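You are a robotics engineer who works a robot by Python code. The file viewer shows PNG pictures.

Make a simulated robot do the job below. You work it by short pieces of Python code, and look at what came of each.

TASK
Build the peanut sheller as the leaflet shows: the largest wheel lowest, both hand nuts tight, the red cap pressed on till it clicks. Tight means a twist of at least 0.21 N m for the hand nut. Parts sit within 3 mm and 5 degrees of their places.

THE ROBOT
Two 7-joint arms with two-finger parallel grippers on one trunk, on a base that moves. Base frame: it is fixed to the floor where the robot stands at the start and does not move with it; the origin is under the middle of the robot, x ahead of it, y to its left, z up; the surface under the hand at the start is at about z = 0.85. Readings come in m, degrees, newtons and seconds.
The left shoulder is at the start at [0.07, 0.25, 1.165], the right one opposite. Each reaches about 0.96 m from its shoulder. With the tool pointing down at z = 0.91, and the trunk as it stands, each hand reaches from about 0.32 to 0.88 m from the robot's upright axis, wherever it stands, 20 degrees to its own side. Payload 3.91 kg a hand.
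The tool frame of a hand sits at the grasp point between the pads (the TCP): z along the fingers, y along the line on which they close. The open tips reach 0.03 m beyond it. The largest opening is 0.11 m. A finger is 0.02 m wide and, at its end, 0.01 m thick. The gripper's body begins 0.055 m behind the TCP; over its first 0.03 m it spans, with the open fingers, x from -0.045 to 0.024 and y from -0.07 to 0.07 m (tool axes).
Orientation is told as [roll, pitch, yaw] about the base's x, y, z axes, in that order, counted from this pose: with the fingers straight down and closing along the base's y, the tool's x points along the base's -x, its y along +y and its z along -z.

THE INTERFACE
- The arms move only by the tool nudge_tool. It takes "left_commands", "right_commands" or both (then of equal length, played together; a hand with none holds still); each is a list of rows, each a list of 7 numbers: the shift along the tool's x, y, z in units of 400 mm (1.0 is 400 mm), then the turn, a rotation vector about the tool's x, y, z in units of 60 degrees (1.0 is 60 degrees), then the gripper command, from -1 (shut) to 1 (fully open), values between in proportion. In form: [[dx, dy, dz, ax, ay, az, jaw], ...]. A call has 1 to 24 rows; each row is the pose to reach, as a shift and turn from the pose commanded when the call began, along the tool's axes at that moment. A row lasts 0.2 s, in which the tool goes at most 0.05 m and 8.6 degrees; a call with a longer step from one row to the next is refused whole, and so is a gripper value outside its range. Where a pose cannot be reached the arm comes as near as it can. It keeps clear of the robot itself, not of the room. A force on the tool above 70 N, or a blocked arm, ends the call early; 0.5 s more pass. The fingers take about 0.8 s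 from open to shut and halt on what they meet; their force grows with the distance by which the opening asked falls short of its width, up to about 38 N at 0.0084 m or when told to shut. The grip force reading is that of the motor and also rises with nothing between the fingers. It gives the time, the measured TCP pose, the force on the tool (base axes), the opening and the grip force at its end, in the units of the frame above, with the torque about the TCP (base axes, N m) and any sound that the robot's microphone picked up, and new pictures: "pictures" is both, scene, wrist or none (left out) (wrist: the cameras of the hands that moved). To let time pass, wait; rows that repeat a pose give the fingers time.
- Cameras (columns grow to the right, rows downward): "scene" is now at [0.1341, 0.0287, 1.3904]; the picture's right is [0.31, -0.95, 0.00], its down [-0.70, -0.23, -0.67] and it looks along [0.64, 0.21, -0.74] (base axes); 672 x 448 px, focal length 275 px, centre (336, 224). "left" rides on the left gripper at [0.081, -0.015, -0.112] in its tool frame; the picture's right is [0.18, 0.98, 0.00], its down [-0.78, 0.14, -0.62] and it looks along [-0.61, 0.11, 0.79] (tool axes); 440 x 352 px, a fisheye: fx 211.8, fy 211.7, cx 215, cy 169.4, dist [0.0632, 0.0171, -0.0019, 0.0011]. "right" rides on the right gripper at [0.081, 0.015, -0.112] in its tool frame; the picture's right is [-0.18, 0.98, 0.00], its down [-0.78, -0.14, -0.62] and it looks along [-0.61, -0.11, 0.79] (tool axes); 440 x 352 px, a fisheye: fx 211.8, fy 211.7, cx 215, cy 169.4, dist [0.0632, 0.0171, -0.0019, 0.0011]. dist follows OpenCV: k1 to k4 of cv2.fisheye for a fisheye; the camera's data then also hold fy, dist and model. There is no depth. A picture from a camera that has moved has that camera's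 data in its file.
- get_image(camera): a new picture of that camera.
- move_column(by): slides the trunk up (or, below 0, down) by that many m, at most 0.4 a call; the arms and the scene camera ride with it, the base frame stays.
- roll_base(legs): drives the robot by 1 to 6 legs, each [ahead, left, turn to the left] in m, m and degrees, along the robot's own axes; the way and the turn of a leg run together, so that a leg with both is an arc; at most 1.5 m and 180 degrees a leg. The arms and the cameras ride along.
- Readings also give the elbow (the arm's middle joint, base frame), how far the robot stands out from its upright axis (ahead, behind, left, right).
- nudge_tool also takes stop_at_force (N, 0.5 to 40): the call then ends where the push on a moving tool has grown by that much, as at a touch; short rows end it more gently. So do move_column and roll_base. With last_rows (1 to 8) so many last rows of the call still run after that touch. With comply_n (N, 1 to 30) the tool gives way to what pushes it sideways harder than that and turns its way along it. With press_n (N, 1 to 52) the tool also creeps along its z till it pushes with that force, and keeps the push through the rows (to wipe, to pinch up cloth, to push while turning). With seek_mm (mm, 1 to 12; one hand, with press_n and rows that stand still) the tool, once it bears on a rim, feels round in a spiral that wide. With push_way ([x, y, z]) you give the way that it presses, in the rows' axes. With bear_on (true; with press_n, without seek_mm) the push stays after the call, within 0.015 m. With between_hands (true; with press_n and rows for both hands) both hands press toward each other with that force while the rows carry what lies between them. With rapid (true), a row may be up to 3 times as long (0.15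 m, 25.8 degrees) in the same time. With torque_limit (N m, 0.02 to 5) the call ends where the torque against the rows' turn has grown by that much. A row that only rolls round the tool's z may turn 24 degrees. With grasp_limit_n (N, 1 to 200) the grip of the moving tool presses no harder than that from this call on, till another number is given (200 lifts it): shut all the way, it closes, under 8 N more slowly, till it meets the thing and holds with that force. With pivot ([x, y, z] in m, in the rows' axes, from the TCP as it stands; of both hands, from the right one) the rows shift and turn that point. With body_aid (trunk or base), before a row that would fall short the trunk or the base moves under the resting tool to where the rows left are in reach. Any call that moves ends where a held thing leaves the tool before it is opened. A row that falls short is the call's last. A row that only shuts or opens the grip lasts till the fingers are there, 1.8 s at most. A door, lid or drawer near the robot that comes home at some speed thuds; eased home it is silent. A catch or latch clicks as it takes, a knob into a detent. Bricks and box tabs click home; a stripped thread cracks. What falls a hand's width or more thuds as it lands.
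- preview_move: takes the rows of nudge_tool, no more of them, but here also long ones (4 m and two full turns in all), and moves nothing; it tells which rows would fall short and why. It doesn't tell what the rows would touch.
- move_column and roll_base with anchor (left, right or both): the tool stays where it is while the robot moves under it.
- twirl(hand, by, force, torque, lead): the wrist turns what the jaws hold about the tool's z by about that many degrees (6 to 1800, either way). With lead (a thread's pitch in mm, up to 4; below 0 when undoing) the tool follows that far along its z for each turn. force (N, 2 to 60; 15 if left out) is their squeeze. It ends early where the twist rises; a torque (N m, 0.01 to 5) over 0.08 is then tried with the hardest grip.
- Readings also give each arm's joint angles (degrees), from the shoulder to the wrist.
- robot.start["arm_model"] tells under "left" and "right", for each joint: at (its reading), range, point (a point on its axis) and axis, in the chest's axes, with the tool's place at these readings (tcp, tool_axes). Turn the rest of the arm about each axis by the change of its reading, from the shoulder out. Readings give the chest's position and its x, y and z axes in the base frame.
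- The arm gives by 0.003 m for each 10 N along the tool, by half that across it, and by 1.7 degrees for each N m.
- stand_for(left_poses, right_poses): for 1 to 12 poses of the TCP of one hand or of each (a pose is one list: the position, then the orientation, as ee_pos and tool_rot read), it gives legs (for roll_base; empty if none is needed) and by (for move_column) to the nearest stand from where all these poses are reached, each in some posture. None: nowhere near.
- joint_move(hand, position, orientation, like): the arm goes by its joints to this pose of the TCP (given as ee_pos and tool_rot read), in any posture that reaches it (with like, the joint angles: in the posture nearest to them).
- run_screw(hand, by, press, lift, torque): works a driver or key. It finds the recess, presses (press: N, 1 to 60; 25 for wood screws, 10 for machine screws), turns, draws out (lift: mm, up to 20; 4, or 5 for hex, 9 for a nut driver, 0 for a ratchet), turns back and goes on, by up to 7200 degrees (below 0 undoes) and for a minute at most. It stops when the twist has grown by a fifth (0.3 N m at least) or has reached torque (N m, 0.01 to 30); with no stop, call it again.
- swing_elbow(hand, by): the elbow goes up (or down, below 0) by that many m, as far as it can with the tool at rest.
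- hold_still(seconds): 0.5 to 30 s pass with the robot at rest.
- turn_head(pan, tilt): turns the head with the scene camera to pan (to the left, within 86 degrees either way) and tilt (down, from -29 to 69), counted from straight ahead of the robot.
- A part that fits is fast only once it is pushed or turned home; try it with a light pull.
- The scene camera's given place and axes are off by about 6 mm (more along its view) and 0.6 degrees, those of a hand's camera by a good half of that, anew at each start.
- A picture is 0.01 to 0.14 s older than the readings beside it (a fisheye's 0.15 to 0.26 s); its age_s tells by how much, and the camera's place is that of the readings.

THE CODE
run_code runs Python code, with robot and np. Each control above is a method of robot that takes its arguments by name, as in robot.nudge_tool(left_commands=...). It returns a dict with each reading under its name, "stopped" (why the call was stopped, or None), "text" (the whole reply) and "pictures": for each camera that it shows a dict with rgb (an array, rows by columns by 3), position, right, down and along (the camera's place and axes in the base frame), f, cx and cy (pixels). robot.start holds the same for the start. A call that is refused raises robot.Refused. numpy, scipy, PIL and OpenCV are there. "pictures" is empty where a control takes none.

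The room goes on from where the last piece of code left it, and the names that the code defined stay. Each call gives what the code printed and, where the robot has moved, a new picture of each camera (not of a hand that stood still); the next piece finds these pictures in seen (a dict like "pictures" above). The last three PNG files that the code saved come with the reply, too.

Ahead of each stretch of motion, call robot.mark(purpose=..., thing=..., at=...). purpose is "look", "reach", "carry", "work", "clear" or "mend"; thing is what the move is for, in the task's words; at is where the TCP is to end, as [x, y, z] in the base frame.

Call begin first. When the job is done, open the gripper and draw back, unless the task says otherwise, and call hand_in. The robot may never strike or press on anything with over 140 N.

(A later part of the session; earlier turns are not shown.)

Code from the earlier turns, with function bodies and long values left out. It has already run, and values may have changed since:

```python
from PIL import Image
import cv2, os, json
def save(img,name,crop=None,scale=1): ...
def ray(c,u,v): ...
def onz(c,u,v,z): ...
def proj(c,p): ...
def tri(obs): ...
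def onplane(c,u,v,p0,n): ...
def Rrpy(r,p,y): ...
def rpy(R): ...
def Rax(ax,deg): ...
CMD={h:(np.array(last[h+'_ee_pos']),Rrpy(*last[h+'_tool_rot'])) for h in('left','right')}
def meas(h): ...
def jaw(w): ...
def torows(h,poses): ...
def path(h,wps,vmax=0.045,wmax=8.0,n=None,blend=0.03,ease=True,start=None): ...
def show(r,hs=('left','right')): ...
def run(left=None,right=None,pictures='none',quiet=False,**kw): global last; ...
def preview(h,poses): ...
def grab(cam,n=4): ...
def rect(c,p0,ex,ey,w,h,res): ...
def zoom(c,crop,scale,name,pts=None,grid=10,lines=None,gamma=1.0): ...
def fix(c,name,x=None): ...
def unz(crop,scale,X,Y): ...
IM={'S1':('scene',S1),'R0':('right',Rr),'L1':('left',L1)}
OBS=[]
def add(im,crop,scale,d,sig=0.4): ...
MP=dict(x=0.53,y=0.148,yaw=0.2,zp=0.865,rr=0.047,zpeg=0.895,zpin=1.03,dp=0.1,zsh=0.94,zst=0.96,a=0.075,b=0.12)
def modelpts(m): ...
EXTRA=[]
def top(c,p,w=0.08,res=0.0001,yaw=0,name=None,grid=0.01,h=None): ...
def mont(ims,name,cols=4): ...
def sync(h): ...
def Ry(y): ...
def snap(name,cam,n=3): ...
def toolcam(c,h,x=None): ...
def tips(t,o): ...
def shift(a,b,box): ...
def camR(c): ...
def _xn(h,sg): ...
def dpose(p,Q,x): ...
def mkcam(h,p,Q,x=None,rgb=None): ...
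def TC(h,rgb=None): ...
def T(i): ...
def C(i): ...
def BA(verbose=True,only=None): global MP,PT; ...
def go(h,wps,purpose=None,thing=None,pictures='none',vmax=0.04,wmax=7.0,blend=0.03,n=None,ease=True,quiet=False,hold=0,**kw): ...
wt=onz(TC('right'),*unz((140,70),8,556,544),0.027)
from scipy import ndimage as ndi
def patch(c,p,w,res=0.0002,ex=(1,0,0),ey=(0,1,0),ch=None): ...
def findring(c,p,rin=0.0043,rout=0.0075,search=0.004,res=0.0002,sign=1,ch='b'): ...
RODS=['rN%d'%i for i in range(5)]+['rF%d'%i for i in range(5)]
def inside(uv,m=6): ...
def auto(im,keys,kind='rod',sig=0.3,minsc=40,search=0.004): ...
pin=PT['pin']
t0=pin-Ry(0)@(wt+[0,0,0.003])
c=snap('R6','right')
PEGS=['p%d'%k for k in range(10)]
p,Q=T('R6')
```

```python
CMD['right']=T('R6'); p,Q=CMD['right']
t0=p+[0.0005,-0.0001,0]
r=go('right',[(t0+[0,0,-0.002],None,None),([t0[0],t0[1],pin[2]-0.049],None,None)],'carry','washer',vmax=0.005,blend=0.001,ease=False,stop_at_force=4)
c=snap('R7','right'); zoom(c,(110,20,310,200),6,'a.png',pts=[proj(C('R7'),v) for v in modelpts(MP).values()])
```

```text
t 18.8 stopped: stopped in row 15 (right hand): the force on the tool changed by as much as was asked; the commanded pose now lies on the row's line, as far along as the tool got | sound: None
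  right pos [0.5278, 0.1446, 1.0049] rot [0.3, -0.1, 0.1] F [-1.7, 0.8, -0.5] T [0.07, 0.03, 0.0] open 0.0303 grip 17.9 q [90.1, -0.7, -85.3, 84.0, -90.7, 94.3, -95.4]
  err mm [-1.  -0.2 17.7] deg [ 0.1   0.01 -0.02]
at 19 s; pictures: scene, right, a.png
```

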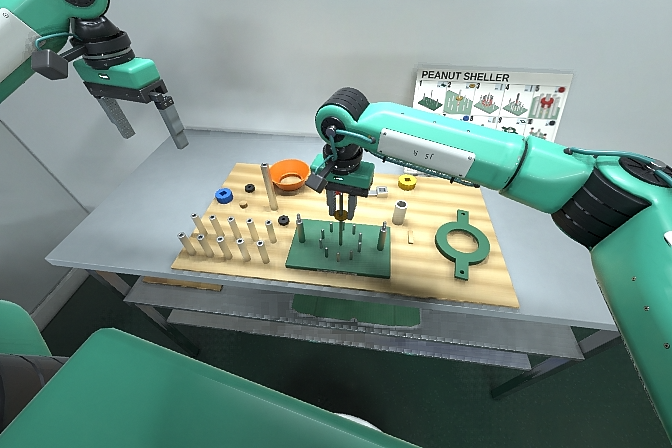

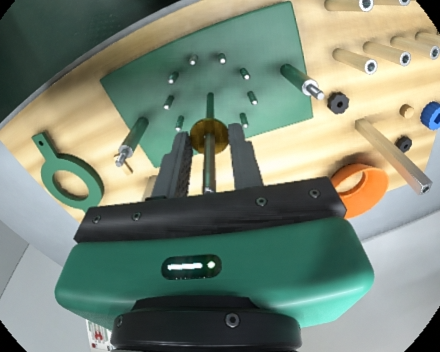

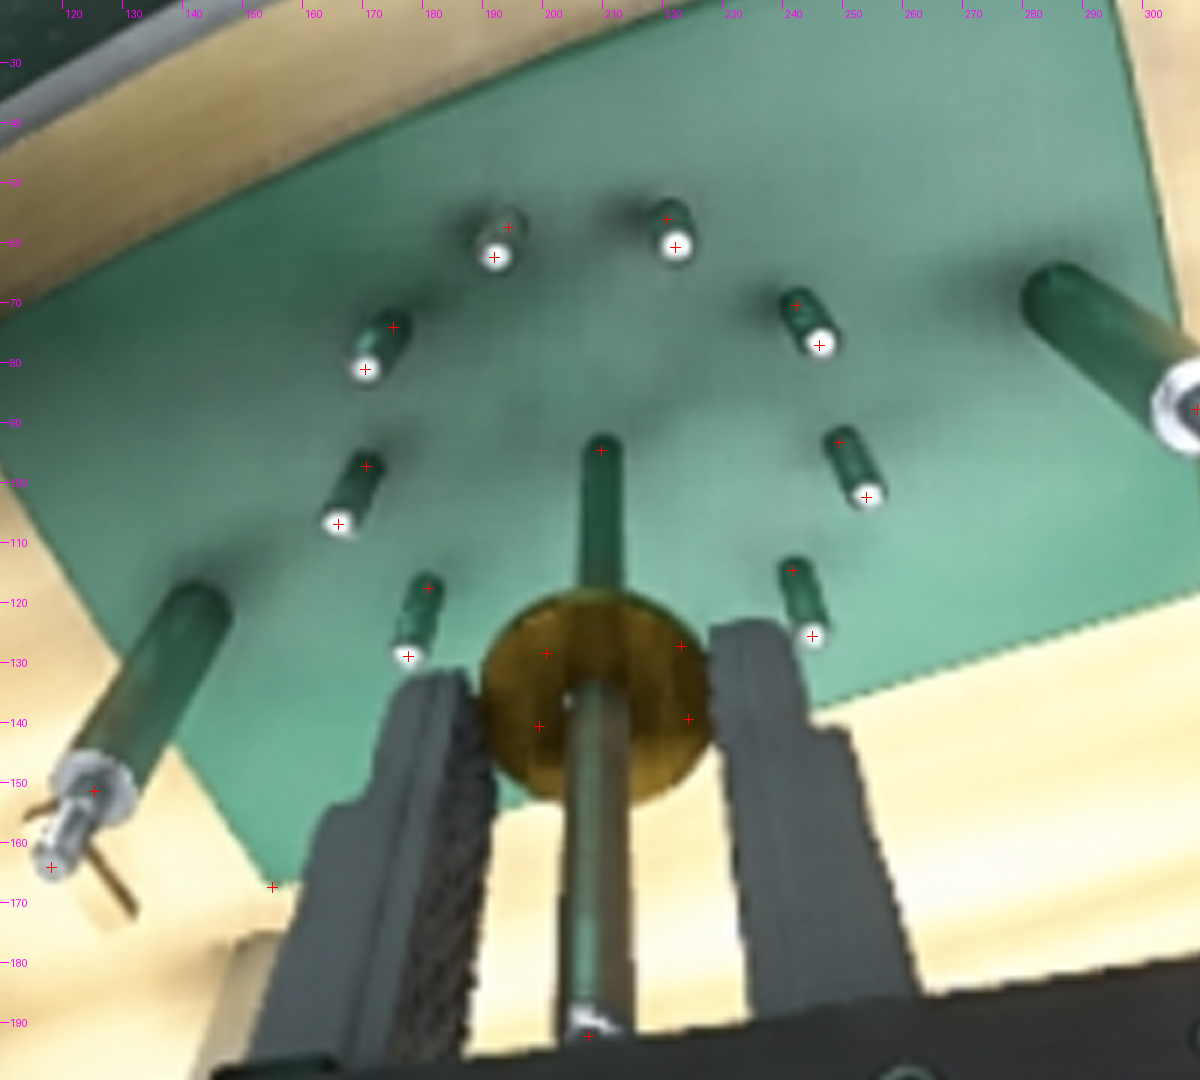

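```python
auto('R7',PEGS[1:9],'peg',minsc=30,search=0.003); auto('R7',RODS[5:])
add('R7',(110,20),6,dict(shR=(95,790),stR=(53,863),cFR=(273,888)),0.35)
BA(only=1)
p,Q=T('R7'); print(p,rpy(Q),'hole',p+Q@wt,'pin',PT['pin'])
def circ(c,p,r,n=40,Q=np.eye(3)): return proj(c,np.array([p+Q@np.array([r*np.cos(a),r*np.sin(a),0]) for a in np.linspace(0,2*np.pi,n)]))
def side(c,p,w,h,res=0.0001,ch=None):
    d=p-c['position']; d[2]=0; d/=np.linalg.norm(d); e=np.array([d[1],-d[0],0])
    return rect(c,p,e,(0,0,-1),w,h,res)
c=C('R7')
for z in(0.89,0.91,1.0,1.02):
    a=side(c,np.array([pin[0],pin[1],z]),0.02,0.006).astype(float).mean(0).mean(1); g=np.abs(np.gradient(a))
    print(z,(np.argmax(g[:80])-99.5)*0.1,(np.argmax(g[120:])+120-99.5)*0.1)
zoom(c,(185,110,235,200),13,'a.png',grid=5,lines=[circ(c,PT['pin'],0.0035),circ(c,np.array([pin[0],pin[1],p[2]-0.027]),0.0035),circ(TC('right'),wt,0.0046),circ(TC('right'),wt,0.016)])
mont([top(c,PT[k],0.024,0.00006,grid=0.002) for k in('p4','p5','p2','rF0','shR','shL','stR','pinb')],'b.png')
```

```text
R7 {'p1': ([-0.2, -0.2], 74), 'p2': ([-0.3, 0.3], 78), 'p3': ([-0.3, 0.3], 104), 'p4': ([-0.4, 0.1], 106), 'p5': ([-0.2, 0.1], 96), 'p6': ([-0.3, 0.0], 90), 'p7': ([-0.1, 0.0], 95), 'p8': ([-0.0, -0.1], 81)}
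R7 {'rF0': ([-0.3, 0.7], 112), 'rF1': ([-0.6, 0.5], 120)}
scene [ 3.1 -3.8 -8.7] [-0.02  0.    0.32] sd [1.7 2.  1.6]
left [ 2.5 -3.5 -0.2] [ 0.   -0.09  0.03] sd [0.7 0.5 1. ]
right [ 1.2  2.9 -2.6] [-0.33 -0.62 -0.16] sd [0.6 0.3 0.9]
x 0.5269(0.7) y 0.1445(0.4) yaw 0.1865(1.6) zp 0.8715(1.3) rr 0.0479(0.1) zpeg 0.9029(1.2) zpin 1.0361(1.2) dp 0.0948(0.3) zsh 0.9424(1.2) zst 0.9642(1.2) a 0.0735(0.3) b 0.1185(0.3) fw 0.0093(0.2) fo 0.0001(0.3) fz 0.0300(0.5)
tips [[0.2, 0.3], [-0.4, 0.1], [-0.2, -0.4], [-0.1, 0.4], [0.1, -0.2], [0.6, -0.2], [-0.1, -0.5], [0.1, -0.1], [-0.3, 0.4]]
R7 rms 0.21 dev [ 0.3 -0.3 -0.3] [ 0.02 -0.03 -0.02] {}
[0.5281 0.1443 1.0046] [ 0.3238 -0.1254  0.0762] hole [0.5259 0.1447 0.9776] pin [0.5269 0.1445 1.0361]
0.89 -3.5500000000000003 4.25
0.91 -3.45 3.95
1.0 -3.75 3.75
1.02 -3.95 3.85
at 19 s; pictures: a.png, b.png
```

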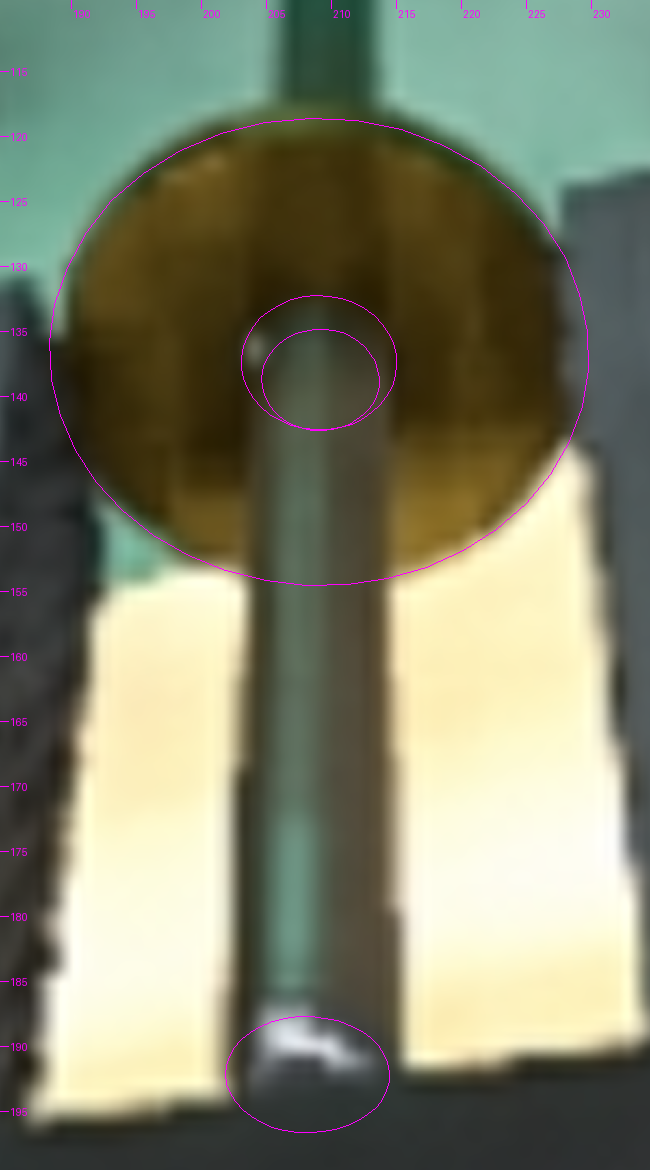

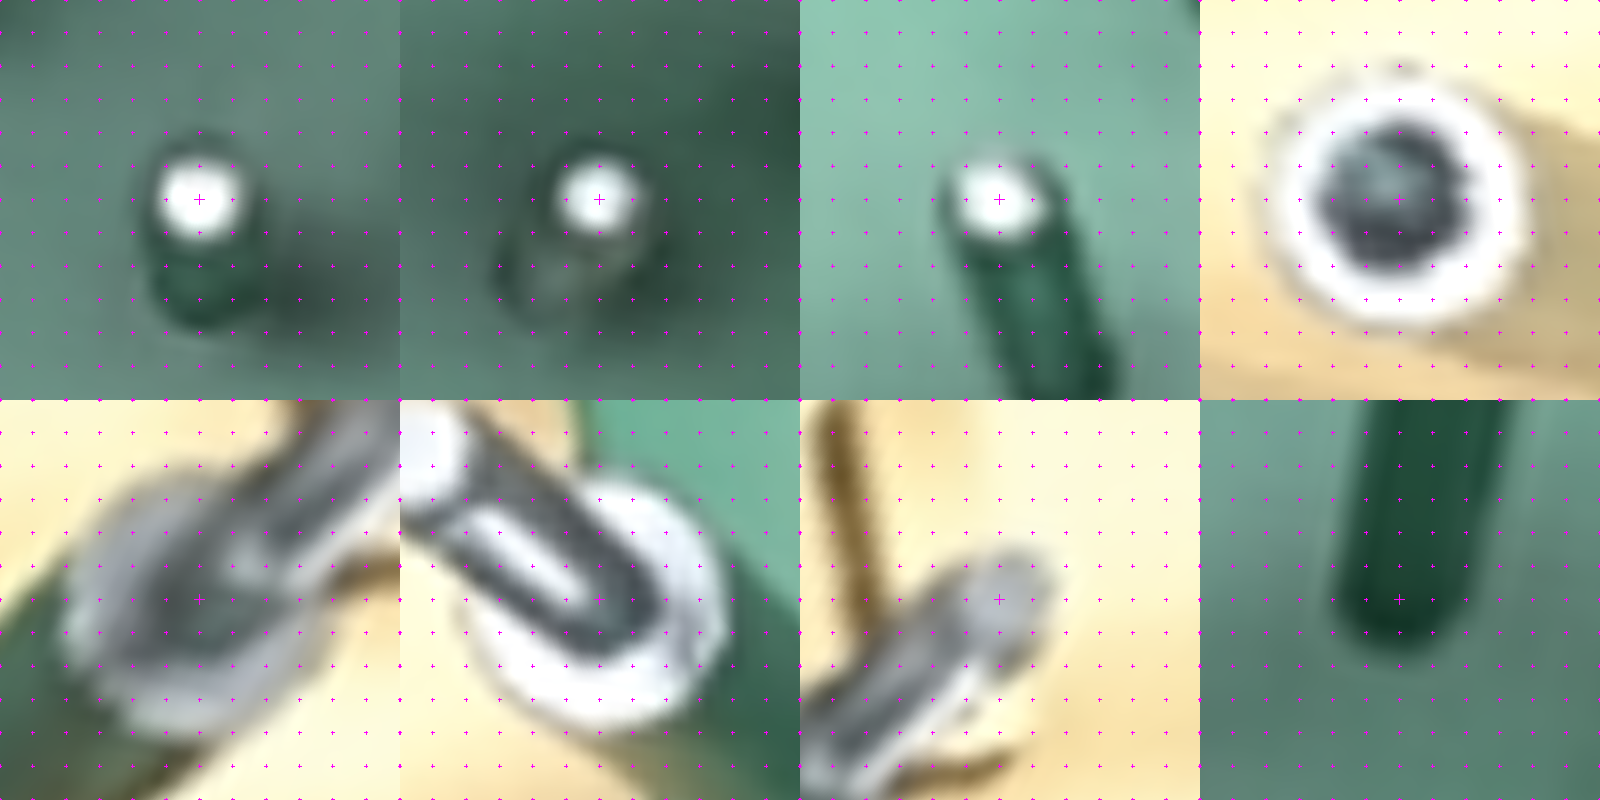

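```python
CMD['right']=T('R7'); p,Q=CMD['right']
r=go('right',[([p[0]-0.0005,p[1],pin[2]-0.050],None,None)],'carry','washer',vmax=0.005,ease=False,stop_at_force=7,hold=2)
print(r['text'])
c=snap('R8','right'); c=C('R8'); p,Q=T('R8')
zoom(c,(185,110,235,200),13,'a.png',grid=5,gamma=0.6,lines=[circ(TC('right'),wt,0.0046),circ(TC('right'),wt,0.016)])
```

```text
t 20.1 stopped: None | sound: None
  right pos [0.5279, 0.144, 0.9878] rot [0.5, -0.2, 0.1] F [-3.0, 3.7, 0.7] T [0.09, 0.05, -0.02] open 0.0303 grip 18.4 q [88.8, -0.5, -86.4, 84.3, -91.8, 92.9, -95.4]
  err mm [ 0.3 -0.3  1.6] deg [ 0.18 -0.07  0.02]
t: 20.1
left_ee_pos: [0.4578, 0.479, 1.1641]
left_tool_rot: [-0.1, 0.1, 0.0]
left_contact_force: [-0.3, 0.0, 0.5]
left_mean force: [-0.57, -0.24, 0.2]
left_wrist_torque: [-0.01, -0.02, 0.01]
left_opening: 0.1099
left_grasp_force: 0.2
left_joint angles: [104.6, 78.7, -76.3, 108.1, 102.3, -115.5, 32.6]
left_elbow: [0.1632, 0.6391, 1.1918]
right_ee_pos: [0.5279, 0.144, 0.9878]
right_tool_rot: [0.5, -0.2, 0.1]
right_contact_force: [-3.0, 3.7, 0.7]
right_mean force: [-2.07, 3.47, 0.9]
right_wrist_torque: [0.09, 0.05, -0.02]
right_opening: 0.0303
right_grasp_force: 18.4
right_joint angles: [88.8, -0.5, -86.4, 84.3, -91.8, 92.9, -95.4]
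right_elbow: [0.4714, -0.2283, 1.1593]
right joints allow a turn about the tool's z of: [270.0, -70.0]
trunk travel left (down, up): [-0.599, 0.341]
robot x, y, heading: [-0.0009, -0.0001, 0.3]
stands out: [0.573, 0.29, 0.714, 0.307]
chest position: [0.0037, 0.0026, 1.1639]
chest axes: [[1.0, 0.0, -0.0032], [0.0, 1.0, -0.0027], [0.0032, 0.0027, 1.0]]
head pan, tilt: [18.3, 47.5]
at 20 s; pictures: scene, right, a.png
```

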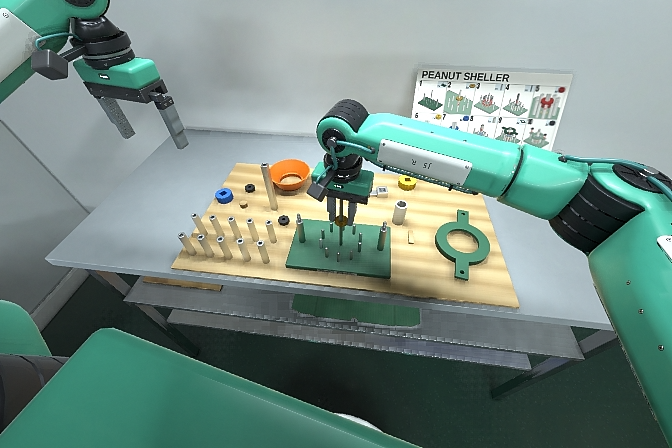

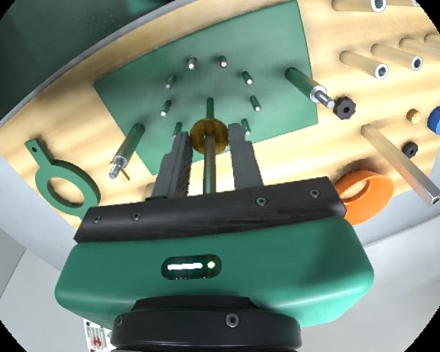

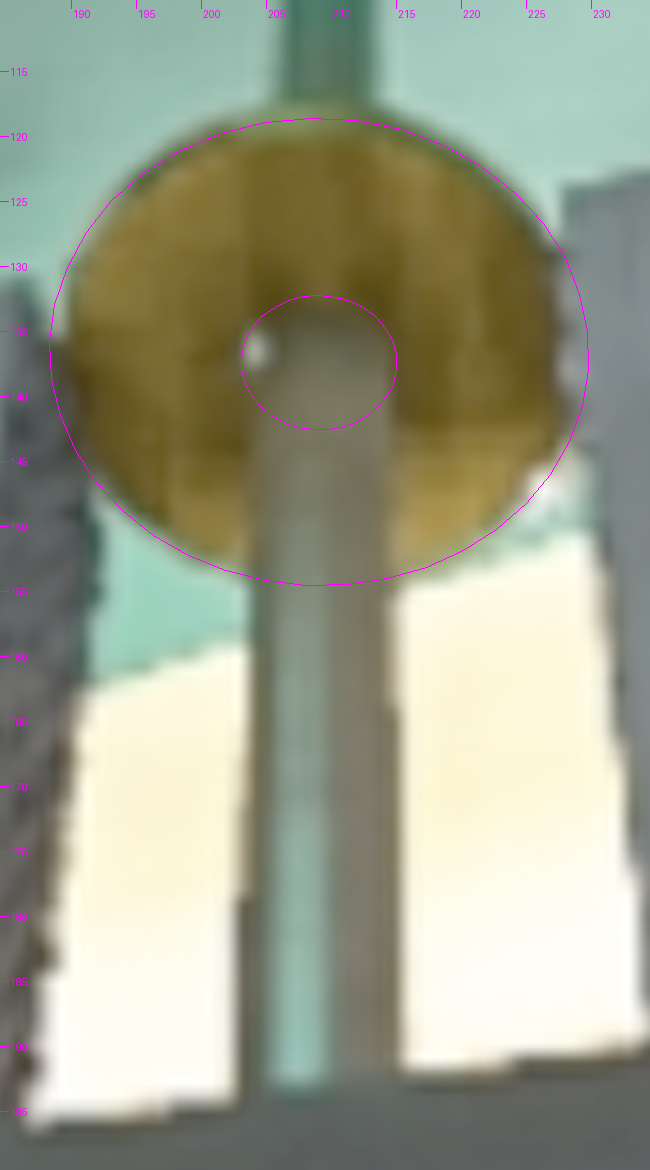

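```python
auto('R8',PEGS[1:9],'peg',minsc=30,search=0.003); auto('R8',RODS[5:7])
p,Q=CMD['right']
robot.mark(purpose='clear',thing='washer',at=[0.60,-0.08,1.10])
r=run(right=[(p,Q,jaw(0.05))])
r=go('right',[([p[0],p[1],1.095],None,None),([0.60,-0.08,1.10],Ry(0),jaw(0.075))],blend=0.02)
print(r['text'])
c=snap('R9','right'); s=snap('S9','scene')
zoom(C('S9'),(280,185,400,285),10,'a.png',pts=[proj(C('S9'),v) for v in modelpts(MP).values()])
zoom(C('R9'),(220,0,440,190),7,'b.png',pts=[proj(C('R9'),v) for v in PT.values()])
```

```text
R8 {'p1': ([0.4, -0.0], 73), 'p2': ([0.4, 0.2], 76), 'p3': ([0.3, 0.1], 98), 'p4': ([0.1, 0.1], 100), 'p5': ([0.4, -0.1], 113), 'p6': ([0.1, -0.4], 51), 'p7': ([0.4, -0.4], 91)}
R8 {'rF0': ([0.2, 1.1], 114), 'rF1': ([0.3, 1.1], 124)}
t 21.2 stopped: None | sound: None
  right pos [0.5295, 0.144, 0.9874] rot [0.4, 0.1, 0.0] F [0.4, -0.4, 0.8] T [0.02, 0.01, -0.04] open 0.0505 grip 0.1 q [88.8, -0.6, -86.3, 84.1, -91.7, 92.9, -95.5]
t 23.9 stopped: None | sound: None
  right pos [0.601, -0.0785, 1.1025] rot [-0.3, -0.2, 0.1] F [0.8, -0.1, -0.1] T [-0.01, 0.02, 0.0] open 0.0754 grip 0.0 q [98.6, 25.6, -82.2, 91.0, -82.4, 101.4, -113.5]
  err mm [1.  1.5 2.5] deg [-0.3 -0.2  0.1]
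t: 23.9
left_ee_pos: [0.458, 0.4789, 1.1641]
left_tool_rot: [-0.1, 0.1, 0.0]
left_contact_force: [0.4, 0.5, 0.2]
left_wrist_torque: [-0.02, -0.01, -0.01]
left_opening: 0.1099
left_grasp_force: 0.0
left_joint angles: [104.7, 78.7, -76.2, 107.9, 102.3, -115.7, 32.4]
left_elbow: [0.1654, 0.637, 1.1882]
right_ee_pos: [0.601, -0.0785, 1.1025]
right_tool_rot: [-0.3, -0.2, 0.1]
right_contact_force: [0.8, -0.1, -0.1]
right_wrist_torque: [-0.01, 0.02, 0.0]
right_opening: 0.0754
right_grasp_force: 0.0
right_joint angles: [98.6, 25.6, -82.2, 91.0, -82.4, 101.4, -113.5]
right_elbow: [0.4333, -0.4035, 1.2207]
right joints allow a turn about the tool's z of: [290.0, -50.0]
trunk travel left (down, up): [-0.599, 0.341]
robot x, y, heading: [-0.0009, -0.0001, 0.3]
stands out: [0.652, 0.29, 0.713, 0.477]
chest position: [0.0043, 0.0021, 1.1624]
chest axes: [[1.0, 0.0, -0.0036], [0.0, 1.0, -0.0014], [0.0036, 0.0014, 1.0]]
head pan, tilt: [18.3, 47.5]
at 24 s; pictures: scene, right, a.png, b.png
```

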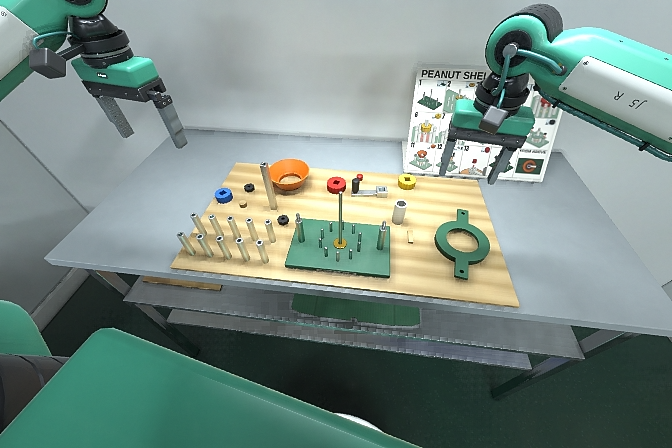

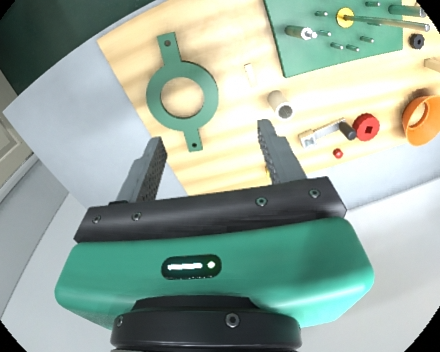

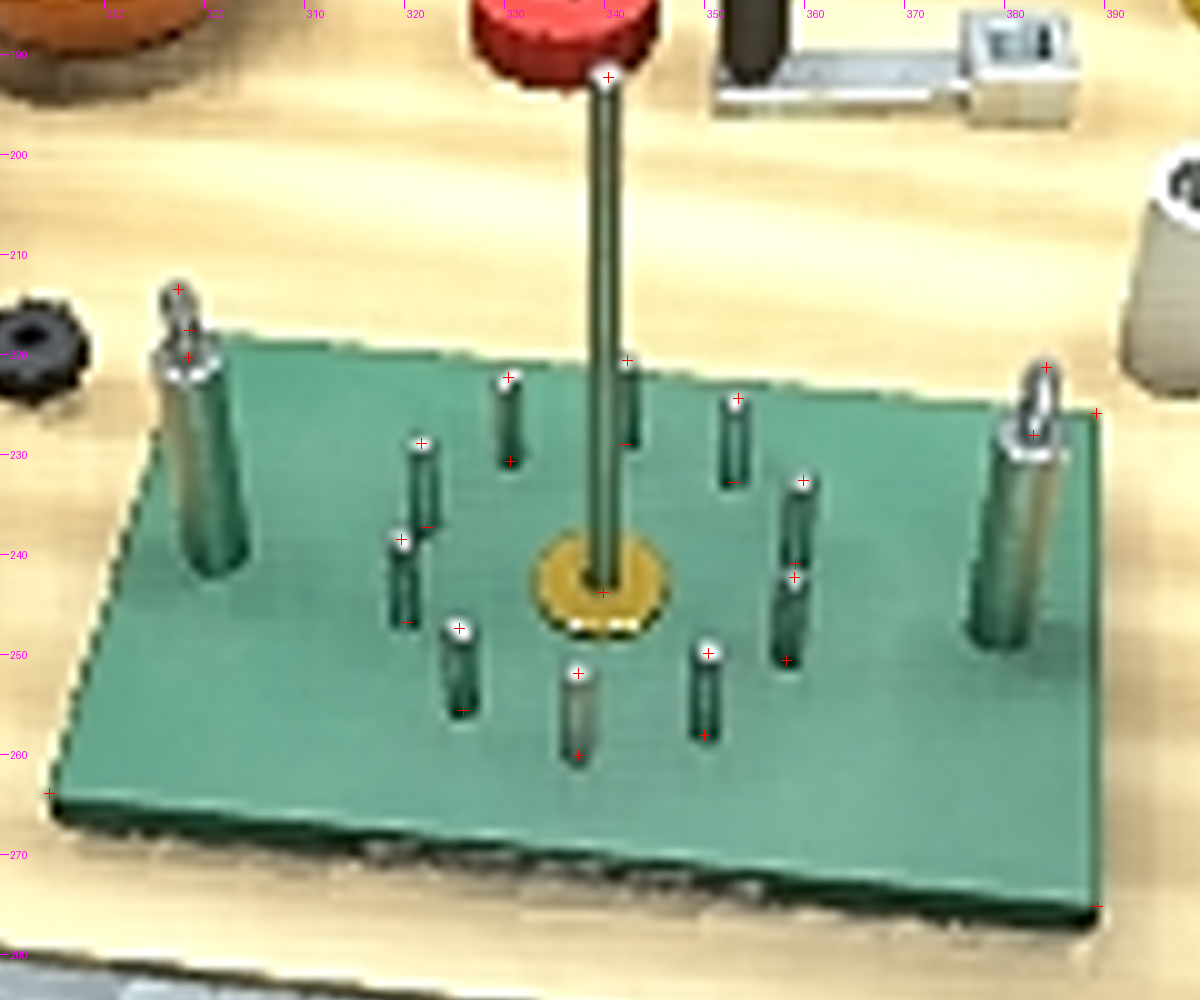

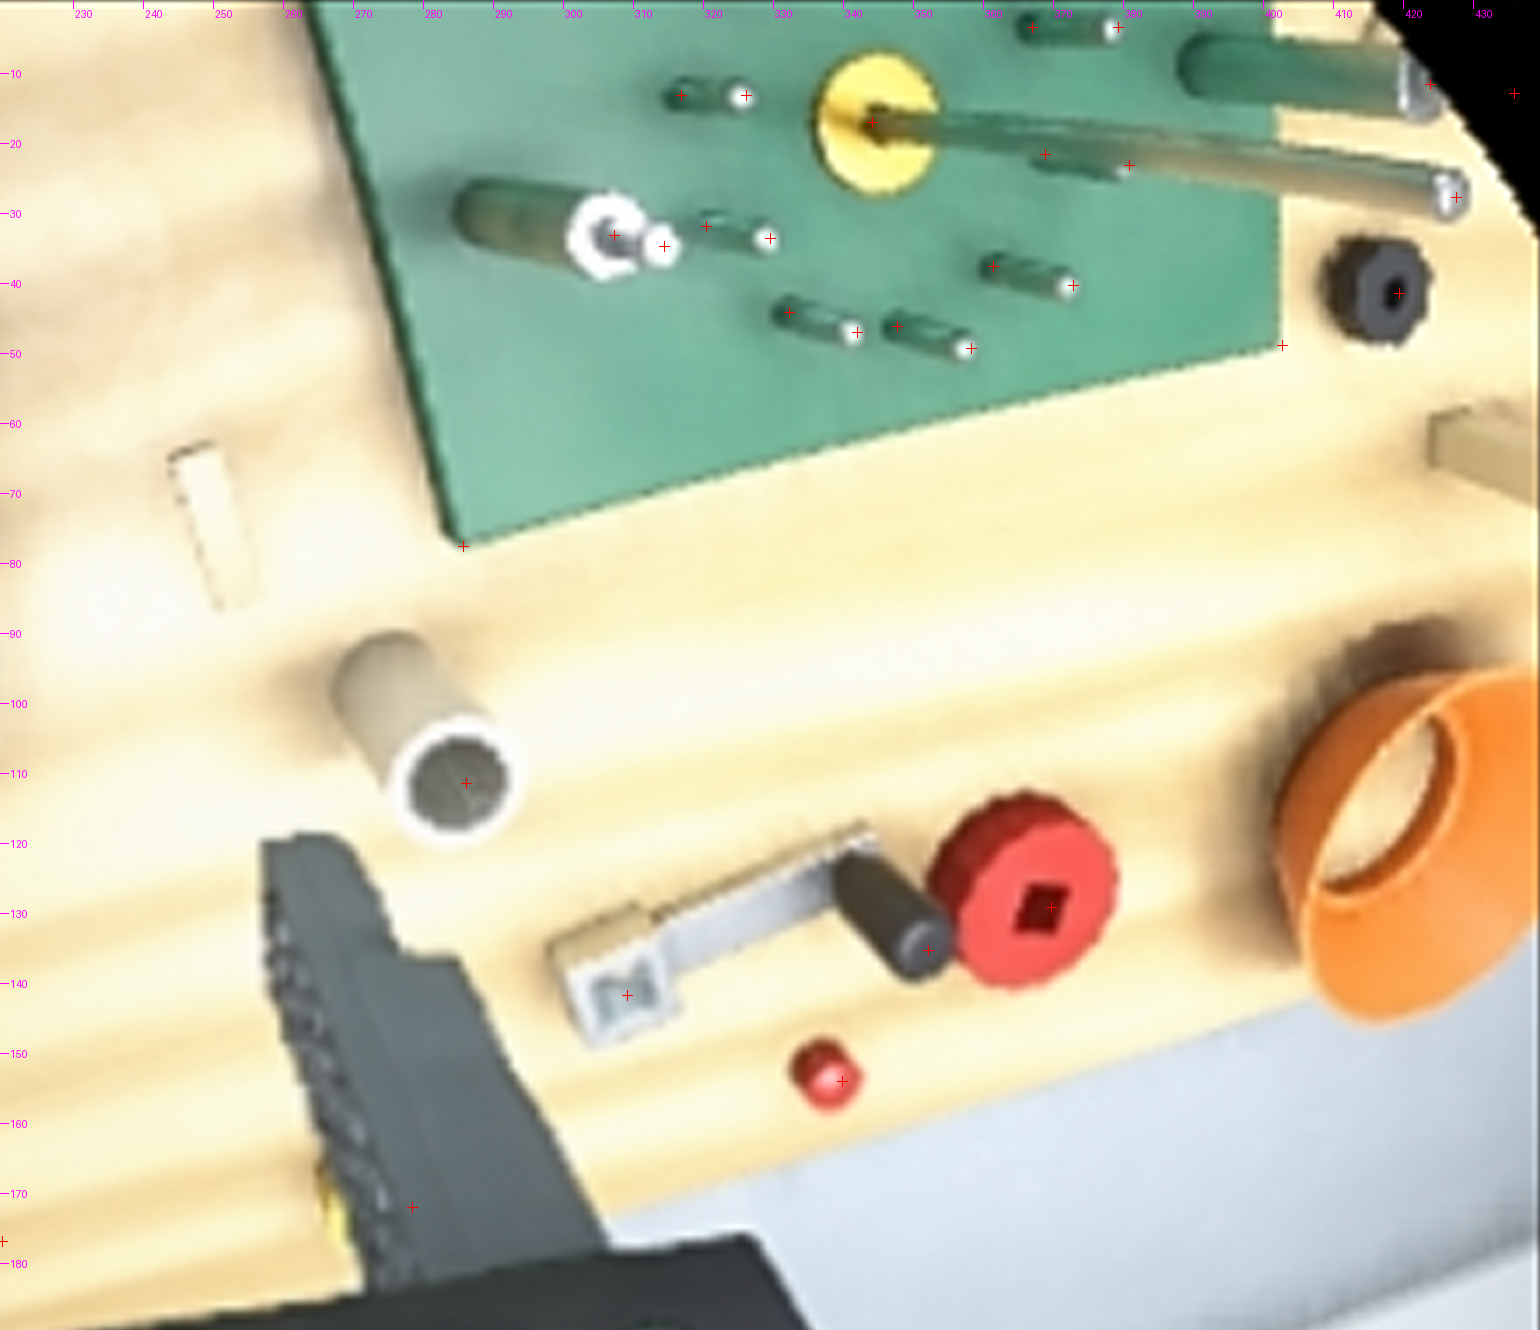

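```python
A=IM['S5'][1]['rgb'];B=IM['S9'][1]['rgb']
print('rods',shift(A,B,(175,210,278,268)),'ring',shift(A,B,(430,208,492,284)),'baseL',shift(A,B,(290,232,330,272)),'baseR',shift(A,B,(350,232,392,280)))
A=IM['S1'][1]['rgb']
print('rods',shift(A,B,(175,210,278,268)),'ring',shift(A,B,(430,208,492,284)),'baseL',shift(A,B,(290,232,330,272)),'baseR',shift(A,B,(350,232,392,280)))
auto('R9',['p7','p8','p9','p0','p1'],'peg',minsc=30,search=0.004)
add('R9',(220,0),7,dict(shR=(607,237),stR=(660,245),pin=(1450,194),cFR=(463,547),cFL=(1281,346),nutA=(1395,293),sleeve=(458,783),crank=(623,993),knob=(925,948),cap=(832,1082),red=(1041,909)),0.35)
zoom(C('R9'),(90,20,230,170),8,'a.png',pts=[proj(C('R9'),v) for v in PT.values()])
BA(only=3)
```

```text
rods [-0.6222 -0.6345] ring [-0.0086 -0.5339] baseL [-0.6539 -0.3965] baseR [ 0.0196 -0.6552]
rods [-0.4748 -1.3181] ring [ 0.5209 -1.1129] baseL [-0.1039 -1.4114] baseR [ 0.2681 -1.406 ]
R9 {'p7': ([0.3, -1.3], 79), 'p8': ([0.1, -1.1], 75), 'p9': ([-0.1, -1.4], 69), 'p0': ([0.0, -1.7], 63), 'p1': ([0.2, -1.6], 56)}
scene [ 3.4 -4.5 -8.8] [-0.08 -0.01  0.35] sd [1.7 1.9 1.5]
left [ 2.5 -3.5 -0.2] [ 0.01 -0.09  0.03] sd [0.7 0.5 1. ]
right [ 1.2  2.9 -2.7] [-0.35 -0.61 -0.17] sd [0.6 0.3 0.9]
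x 0.5269(0.7) y 0.1445(0.4) yaw 0.1866(1.4) zp 0.8719(1.2) rr 0.0479(0.1) zpeg 0.9030(1.1) zpin 1.0362(1.1) dp 0.0948(0.2) zsh 0.9425(1.1) zst 0.9644(1.1) a 0.0735(0.2) b 0.1184(0.3) fw 0.0093(0.2) fo 0.0001(0.3) fz 0.0300(0.5)
tips [[0.2, 0.3], [-0.4, 0.1], [-0.2, -0.4], [-0.1, 0.4], [0.1, -0.2], [0.6, -0.2], [-0.1, -0.5], [0.1, -0.1], [-0.3, 0.4]]
R7 rms 0.22 dev [ 0.3 -0.3 -0.1] [ 0.03 -0.04 -0.02] {}
R8 rms 0.16 dev [ 0.  -0.  -0.8] [-0.03  0.04 -0.01] {}
R9 rms 0.22 dev [0.1 0.6 0.6] [0.03 0.02 0.02] {}
at 24 s; pictures: a.png
```

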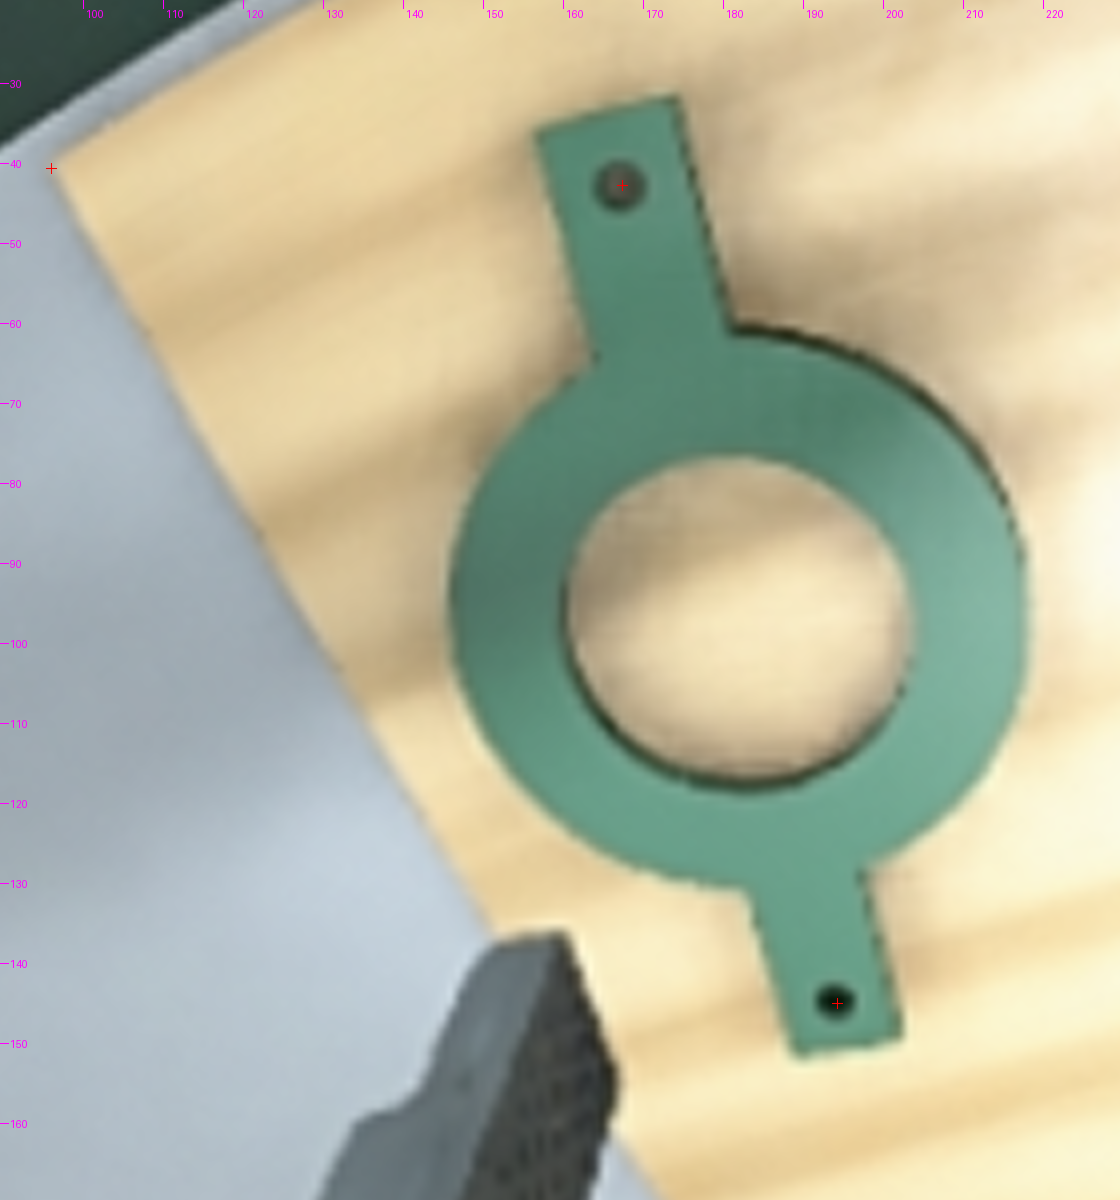

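```python
add('R9',(90,20),8,dict(ringN=(619,186),ringF=(835,1001),bNR=(50,166)),0.3)
EXTRA.append(lambda co,m,pts:np.array([pts[k][2]-np.mean([pts[j][2] for j in RODS]) for k in RODS])/0.0002)
BA(only=1)
for k in RODS: print(k,PT[k])
YAW=np.degrees(MP['yaw']); QL=Ry(YAW)
CMD['left']=meas('left')
pv=[(PT[k]+[0,0,0.02],QL,0) for k in('rF0','rN0','rN4','rF4')]+[(np.array([*PT[k][:2],z]),QL,0) for k in('p9','p7','p5','p2') for z in(1.07,0.984)]
preview('left',pv)
g=PT['rF0']
r=go('left',[(g+[-0.01,0.03,0.12],Ry(8),jaw(0.05)),(g+[0,0,0.075],QL,jaw(0.036)),(g+[0,0,0.05],None,None)],'reach','rod')
c=snap('L10','left',4)
zoom(C('L10'),(0,0,440,200),4,'a.png',pts=[proj(C('L10'),v) for v in PT.values()],grid=20)
```

```text
scene [ 3.4 -4.3 -8.7] [-0.07 -0.01  0.35] sd [1.6 1.8 1.5]
left [ 2.5 -3.5 -0.1] [ 0.01 -0.1   0.03] sd [0.7 0.5 1. ]
right [ 1.1  2.9 -2.6] [-0.35 -0.61 -0.16] sd [0.6 0.3 0.9]
x 0.5270(0.6) y 0.1445(0.4) yaw 0.1864(1.4) zp 0.8717(1.1) rr 0.0479(0.1) zpeg 0.9028(1.1) zpin 1.0361(1.0) dp 0.0949(0.2) zsh 0.9423(1.1) zst 0.9642(1.0) a 0.0735(0.2) b 0.1184(0.3) fw 0.0093(0.2) fo 0.0001(0.3) fz 0.0300(0.5)
tips [[0.2, 0.3], [-0.4, 0.1], [-0.2, -0.4], [-0.1, 0.4], [0.1, -0.2], [0.6, -0.2], [-0.1, -0.5], [0.1, -0.1], [-0.3, 0.4]]
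R9 rms 0.21 dev [0.2 0.5 0.7] [0.02 0.01 0.03] {}
rN0 [0.4364 0.3015 0.9267]
rN1 [0.4279 0.3466 0.9267]
rN2 [0.4195 0.3914 0.9268]
rN3 [0.4109 0.4365 0.9267]
rN4 [0.4028 0.4814 0.9267]
rF0 [0.4971 0.3125 0.9267]
rF1 [0.4888 0.3574 0.9268]
rF2 [0.4803 0.4024 0.9267]
rF3 [0.4719 0.4476 0.9267]
rF4 [0.4635 0.493  0.9268]
every row is in reach
t 26.8 stopped: None | sound: None
  left pos [0.4952, 0.311, 0.9771] rot [-0.1, -0.1, 10.7] F [-0.1, -0.6, 1.2] T [0.01, 0.03, 0.0] open 0.0361 grip 0.0 q [87.7, 64.2, -86.7, 119.2, 89.6, -91.4, 65.6]
  err mm [-1.9 -1.5  0.4] deg [-0.08 -0.12  0.02]
at 27 s; pictures: scene, left, a.png
```

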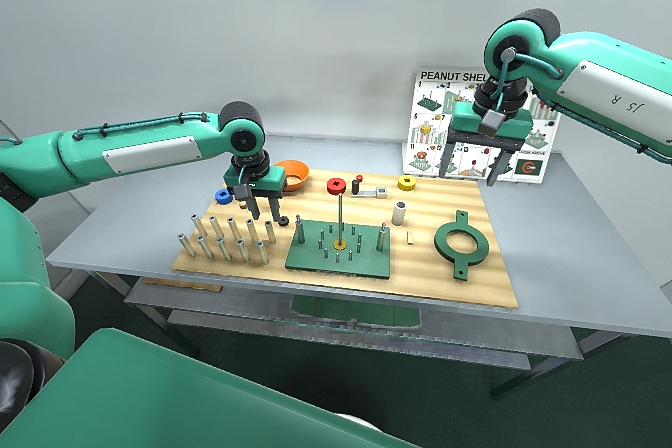

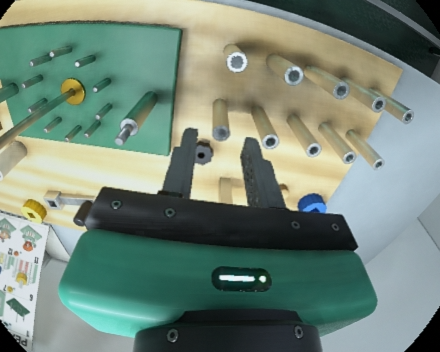

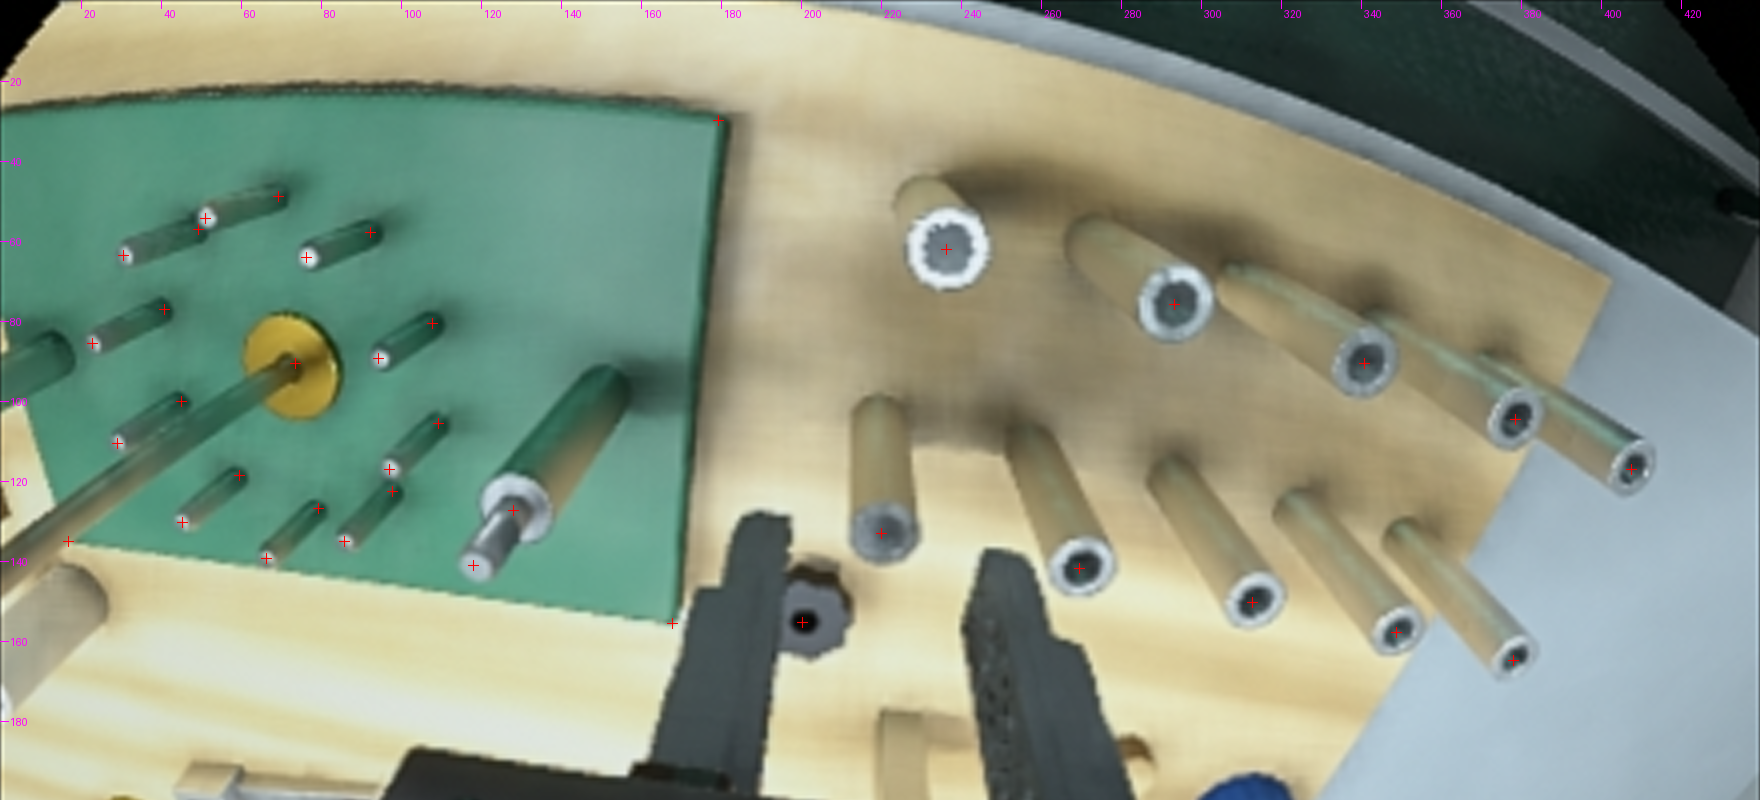

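```python
auto('L10',RODS,minsc=25); auto('L10',PEGS,'peg',minsc=25,search=0.003)
add('L10',(0,0),4,dict(shL=(516,509),stL=(476,567),nutA=(804,621),cNL=(719,121),cFL=(673,622)),0.4)
BA(only=1)
c=C('L10'); tc=TC('left')
zoom(c,(170,115,270,175),14,'a.png',pts=[proj(tc,[sx*MP['fw'],sy*0.0361/2,0.03]) for sx in(1,-1) for sy in(1,-1)],grid=5)
mont([top(c,PT[k],0.024,0.00006,grid=0.002) for k in('rN0','rN1','rF0','rF1','shL','stL','p3','p4')],'b.png')
Image.fromarray(np.hstack([side(c,PT[k]-[0,0,0.035],0.03,0.1) for k in('rF0','rF1','rF2','rF3')])).save('c.png')
print(T('L10')[0],rpy(T('L10')[1]))
```

```text
L10 {'rN0': ([-0.3, 0.1], 78), 'rN1': ([-0.3, -0.0], 85), 'rN2': ([-0.4, -0.1], 57), 'rN3': ([-0.2, -0.3], 74), 'rN4': ([-0.5, -0.3], 69), 'rF1': ([-0.4, 0.4], 111), 'rF2': ([-0.4, 0.4], 106), 'rF3': ([-0.5, 0.0], 77), 'rF4': ([-0.9, -0.3], 84)}
L10 {'p0': ([-1.0, 0.7], 38), 'p1': ([-0.5, 0.4], 44), 'p2': ([-0.2, 0.3], 63), 'p3': ([-0.2, 0.4], 63), 'p4': ([-0.2, 0.4], 82), 'p5': ([-0.2, 0.3], 85), 'p6': ([-0.3, 0.7], 48), 'p7': ([-0.3, 0.4], 48), 'p8': ([-0.5, 0.7], 47), 'p9': ([-0.3, 0.1], 41)}
scene [ 3.4 -4.2 -8.8] [-0.06 -0.02  0.35] sd [1.6 1.8 1.4]
left [ 2.6 -3.4 -0.1] [ 0.02 -0.14  0.06] sd [0.6 0.4 0.9]
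right [ 1.2  2.9 -2.7] [-0.35 -0.6  -0.16] sd [0.5 0.3 0.9]
x 0.5269(0.6) y 0.1445(0.3) yaw 0.1861(1.3) zp 0.8718(1.1) rr 0.0479(0.1) zpeg 0.9028(1.0) zpin 1.0361(1.0) dp 0.0949(0.2) zsh 0.9423(1.0) zst 0.9644(1.0) a 0.0734(0.2) b 0.1184(0.2) fw 0.0093(0.2) fo 0.0001(0.3) fz 0.0301(0.5)
tips [[0.2, 0.3], [-0.4, 0.1], [-0.2, -0.3], [-0.1, 0.4], [0.1, -0.2], [0.6, -0.2], [-0.1, -0.5], [0.2, -0.1], [-0.2, 0.4]]
L10 rms 0.17 dev [ 0.2 -0.2  0.2] [ 0.02  0.01 -0.01] {}
[0.4954 0.3108 0.9773] [-0.0781 -0.089  10.6896]
at 27 s; pictures: a.png, b.png, c.png
```

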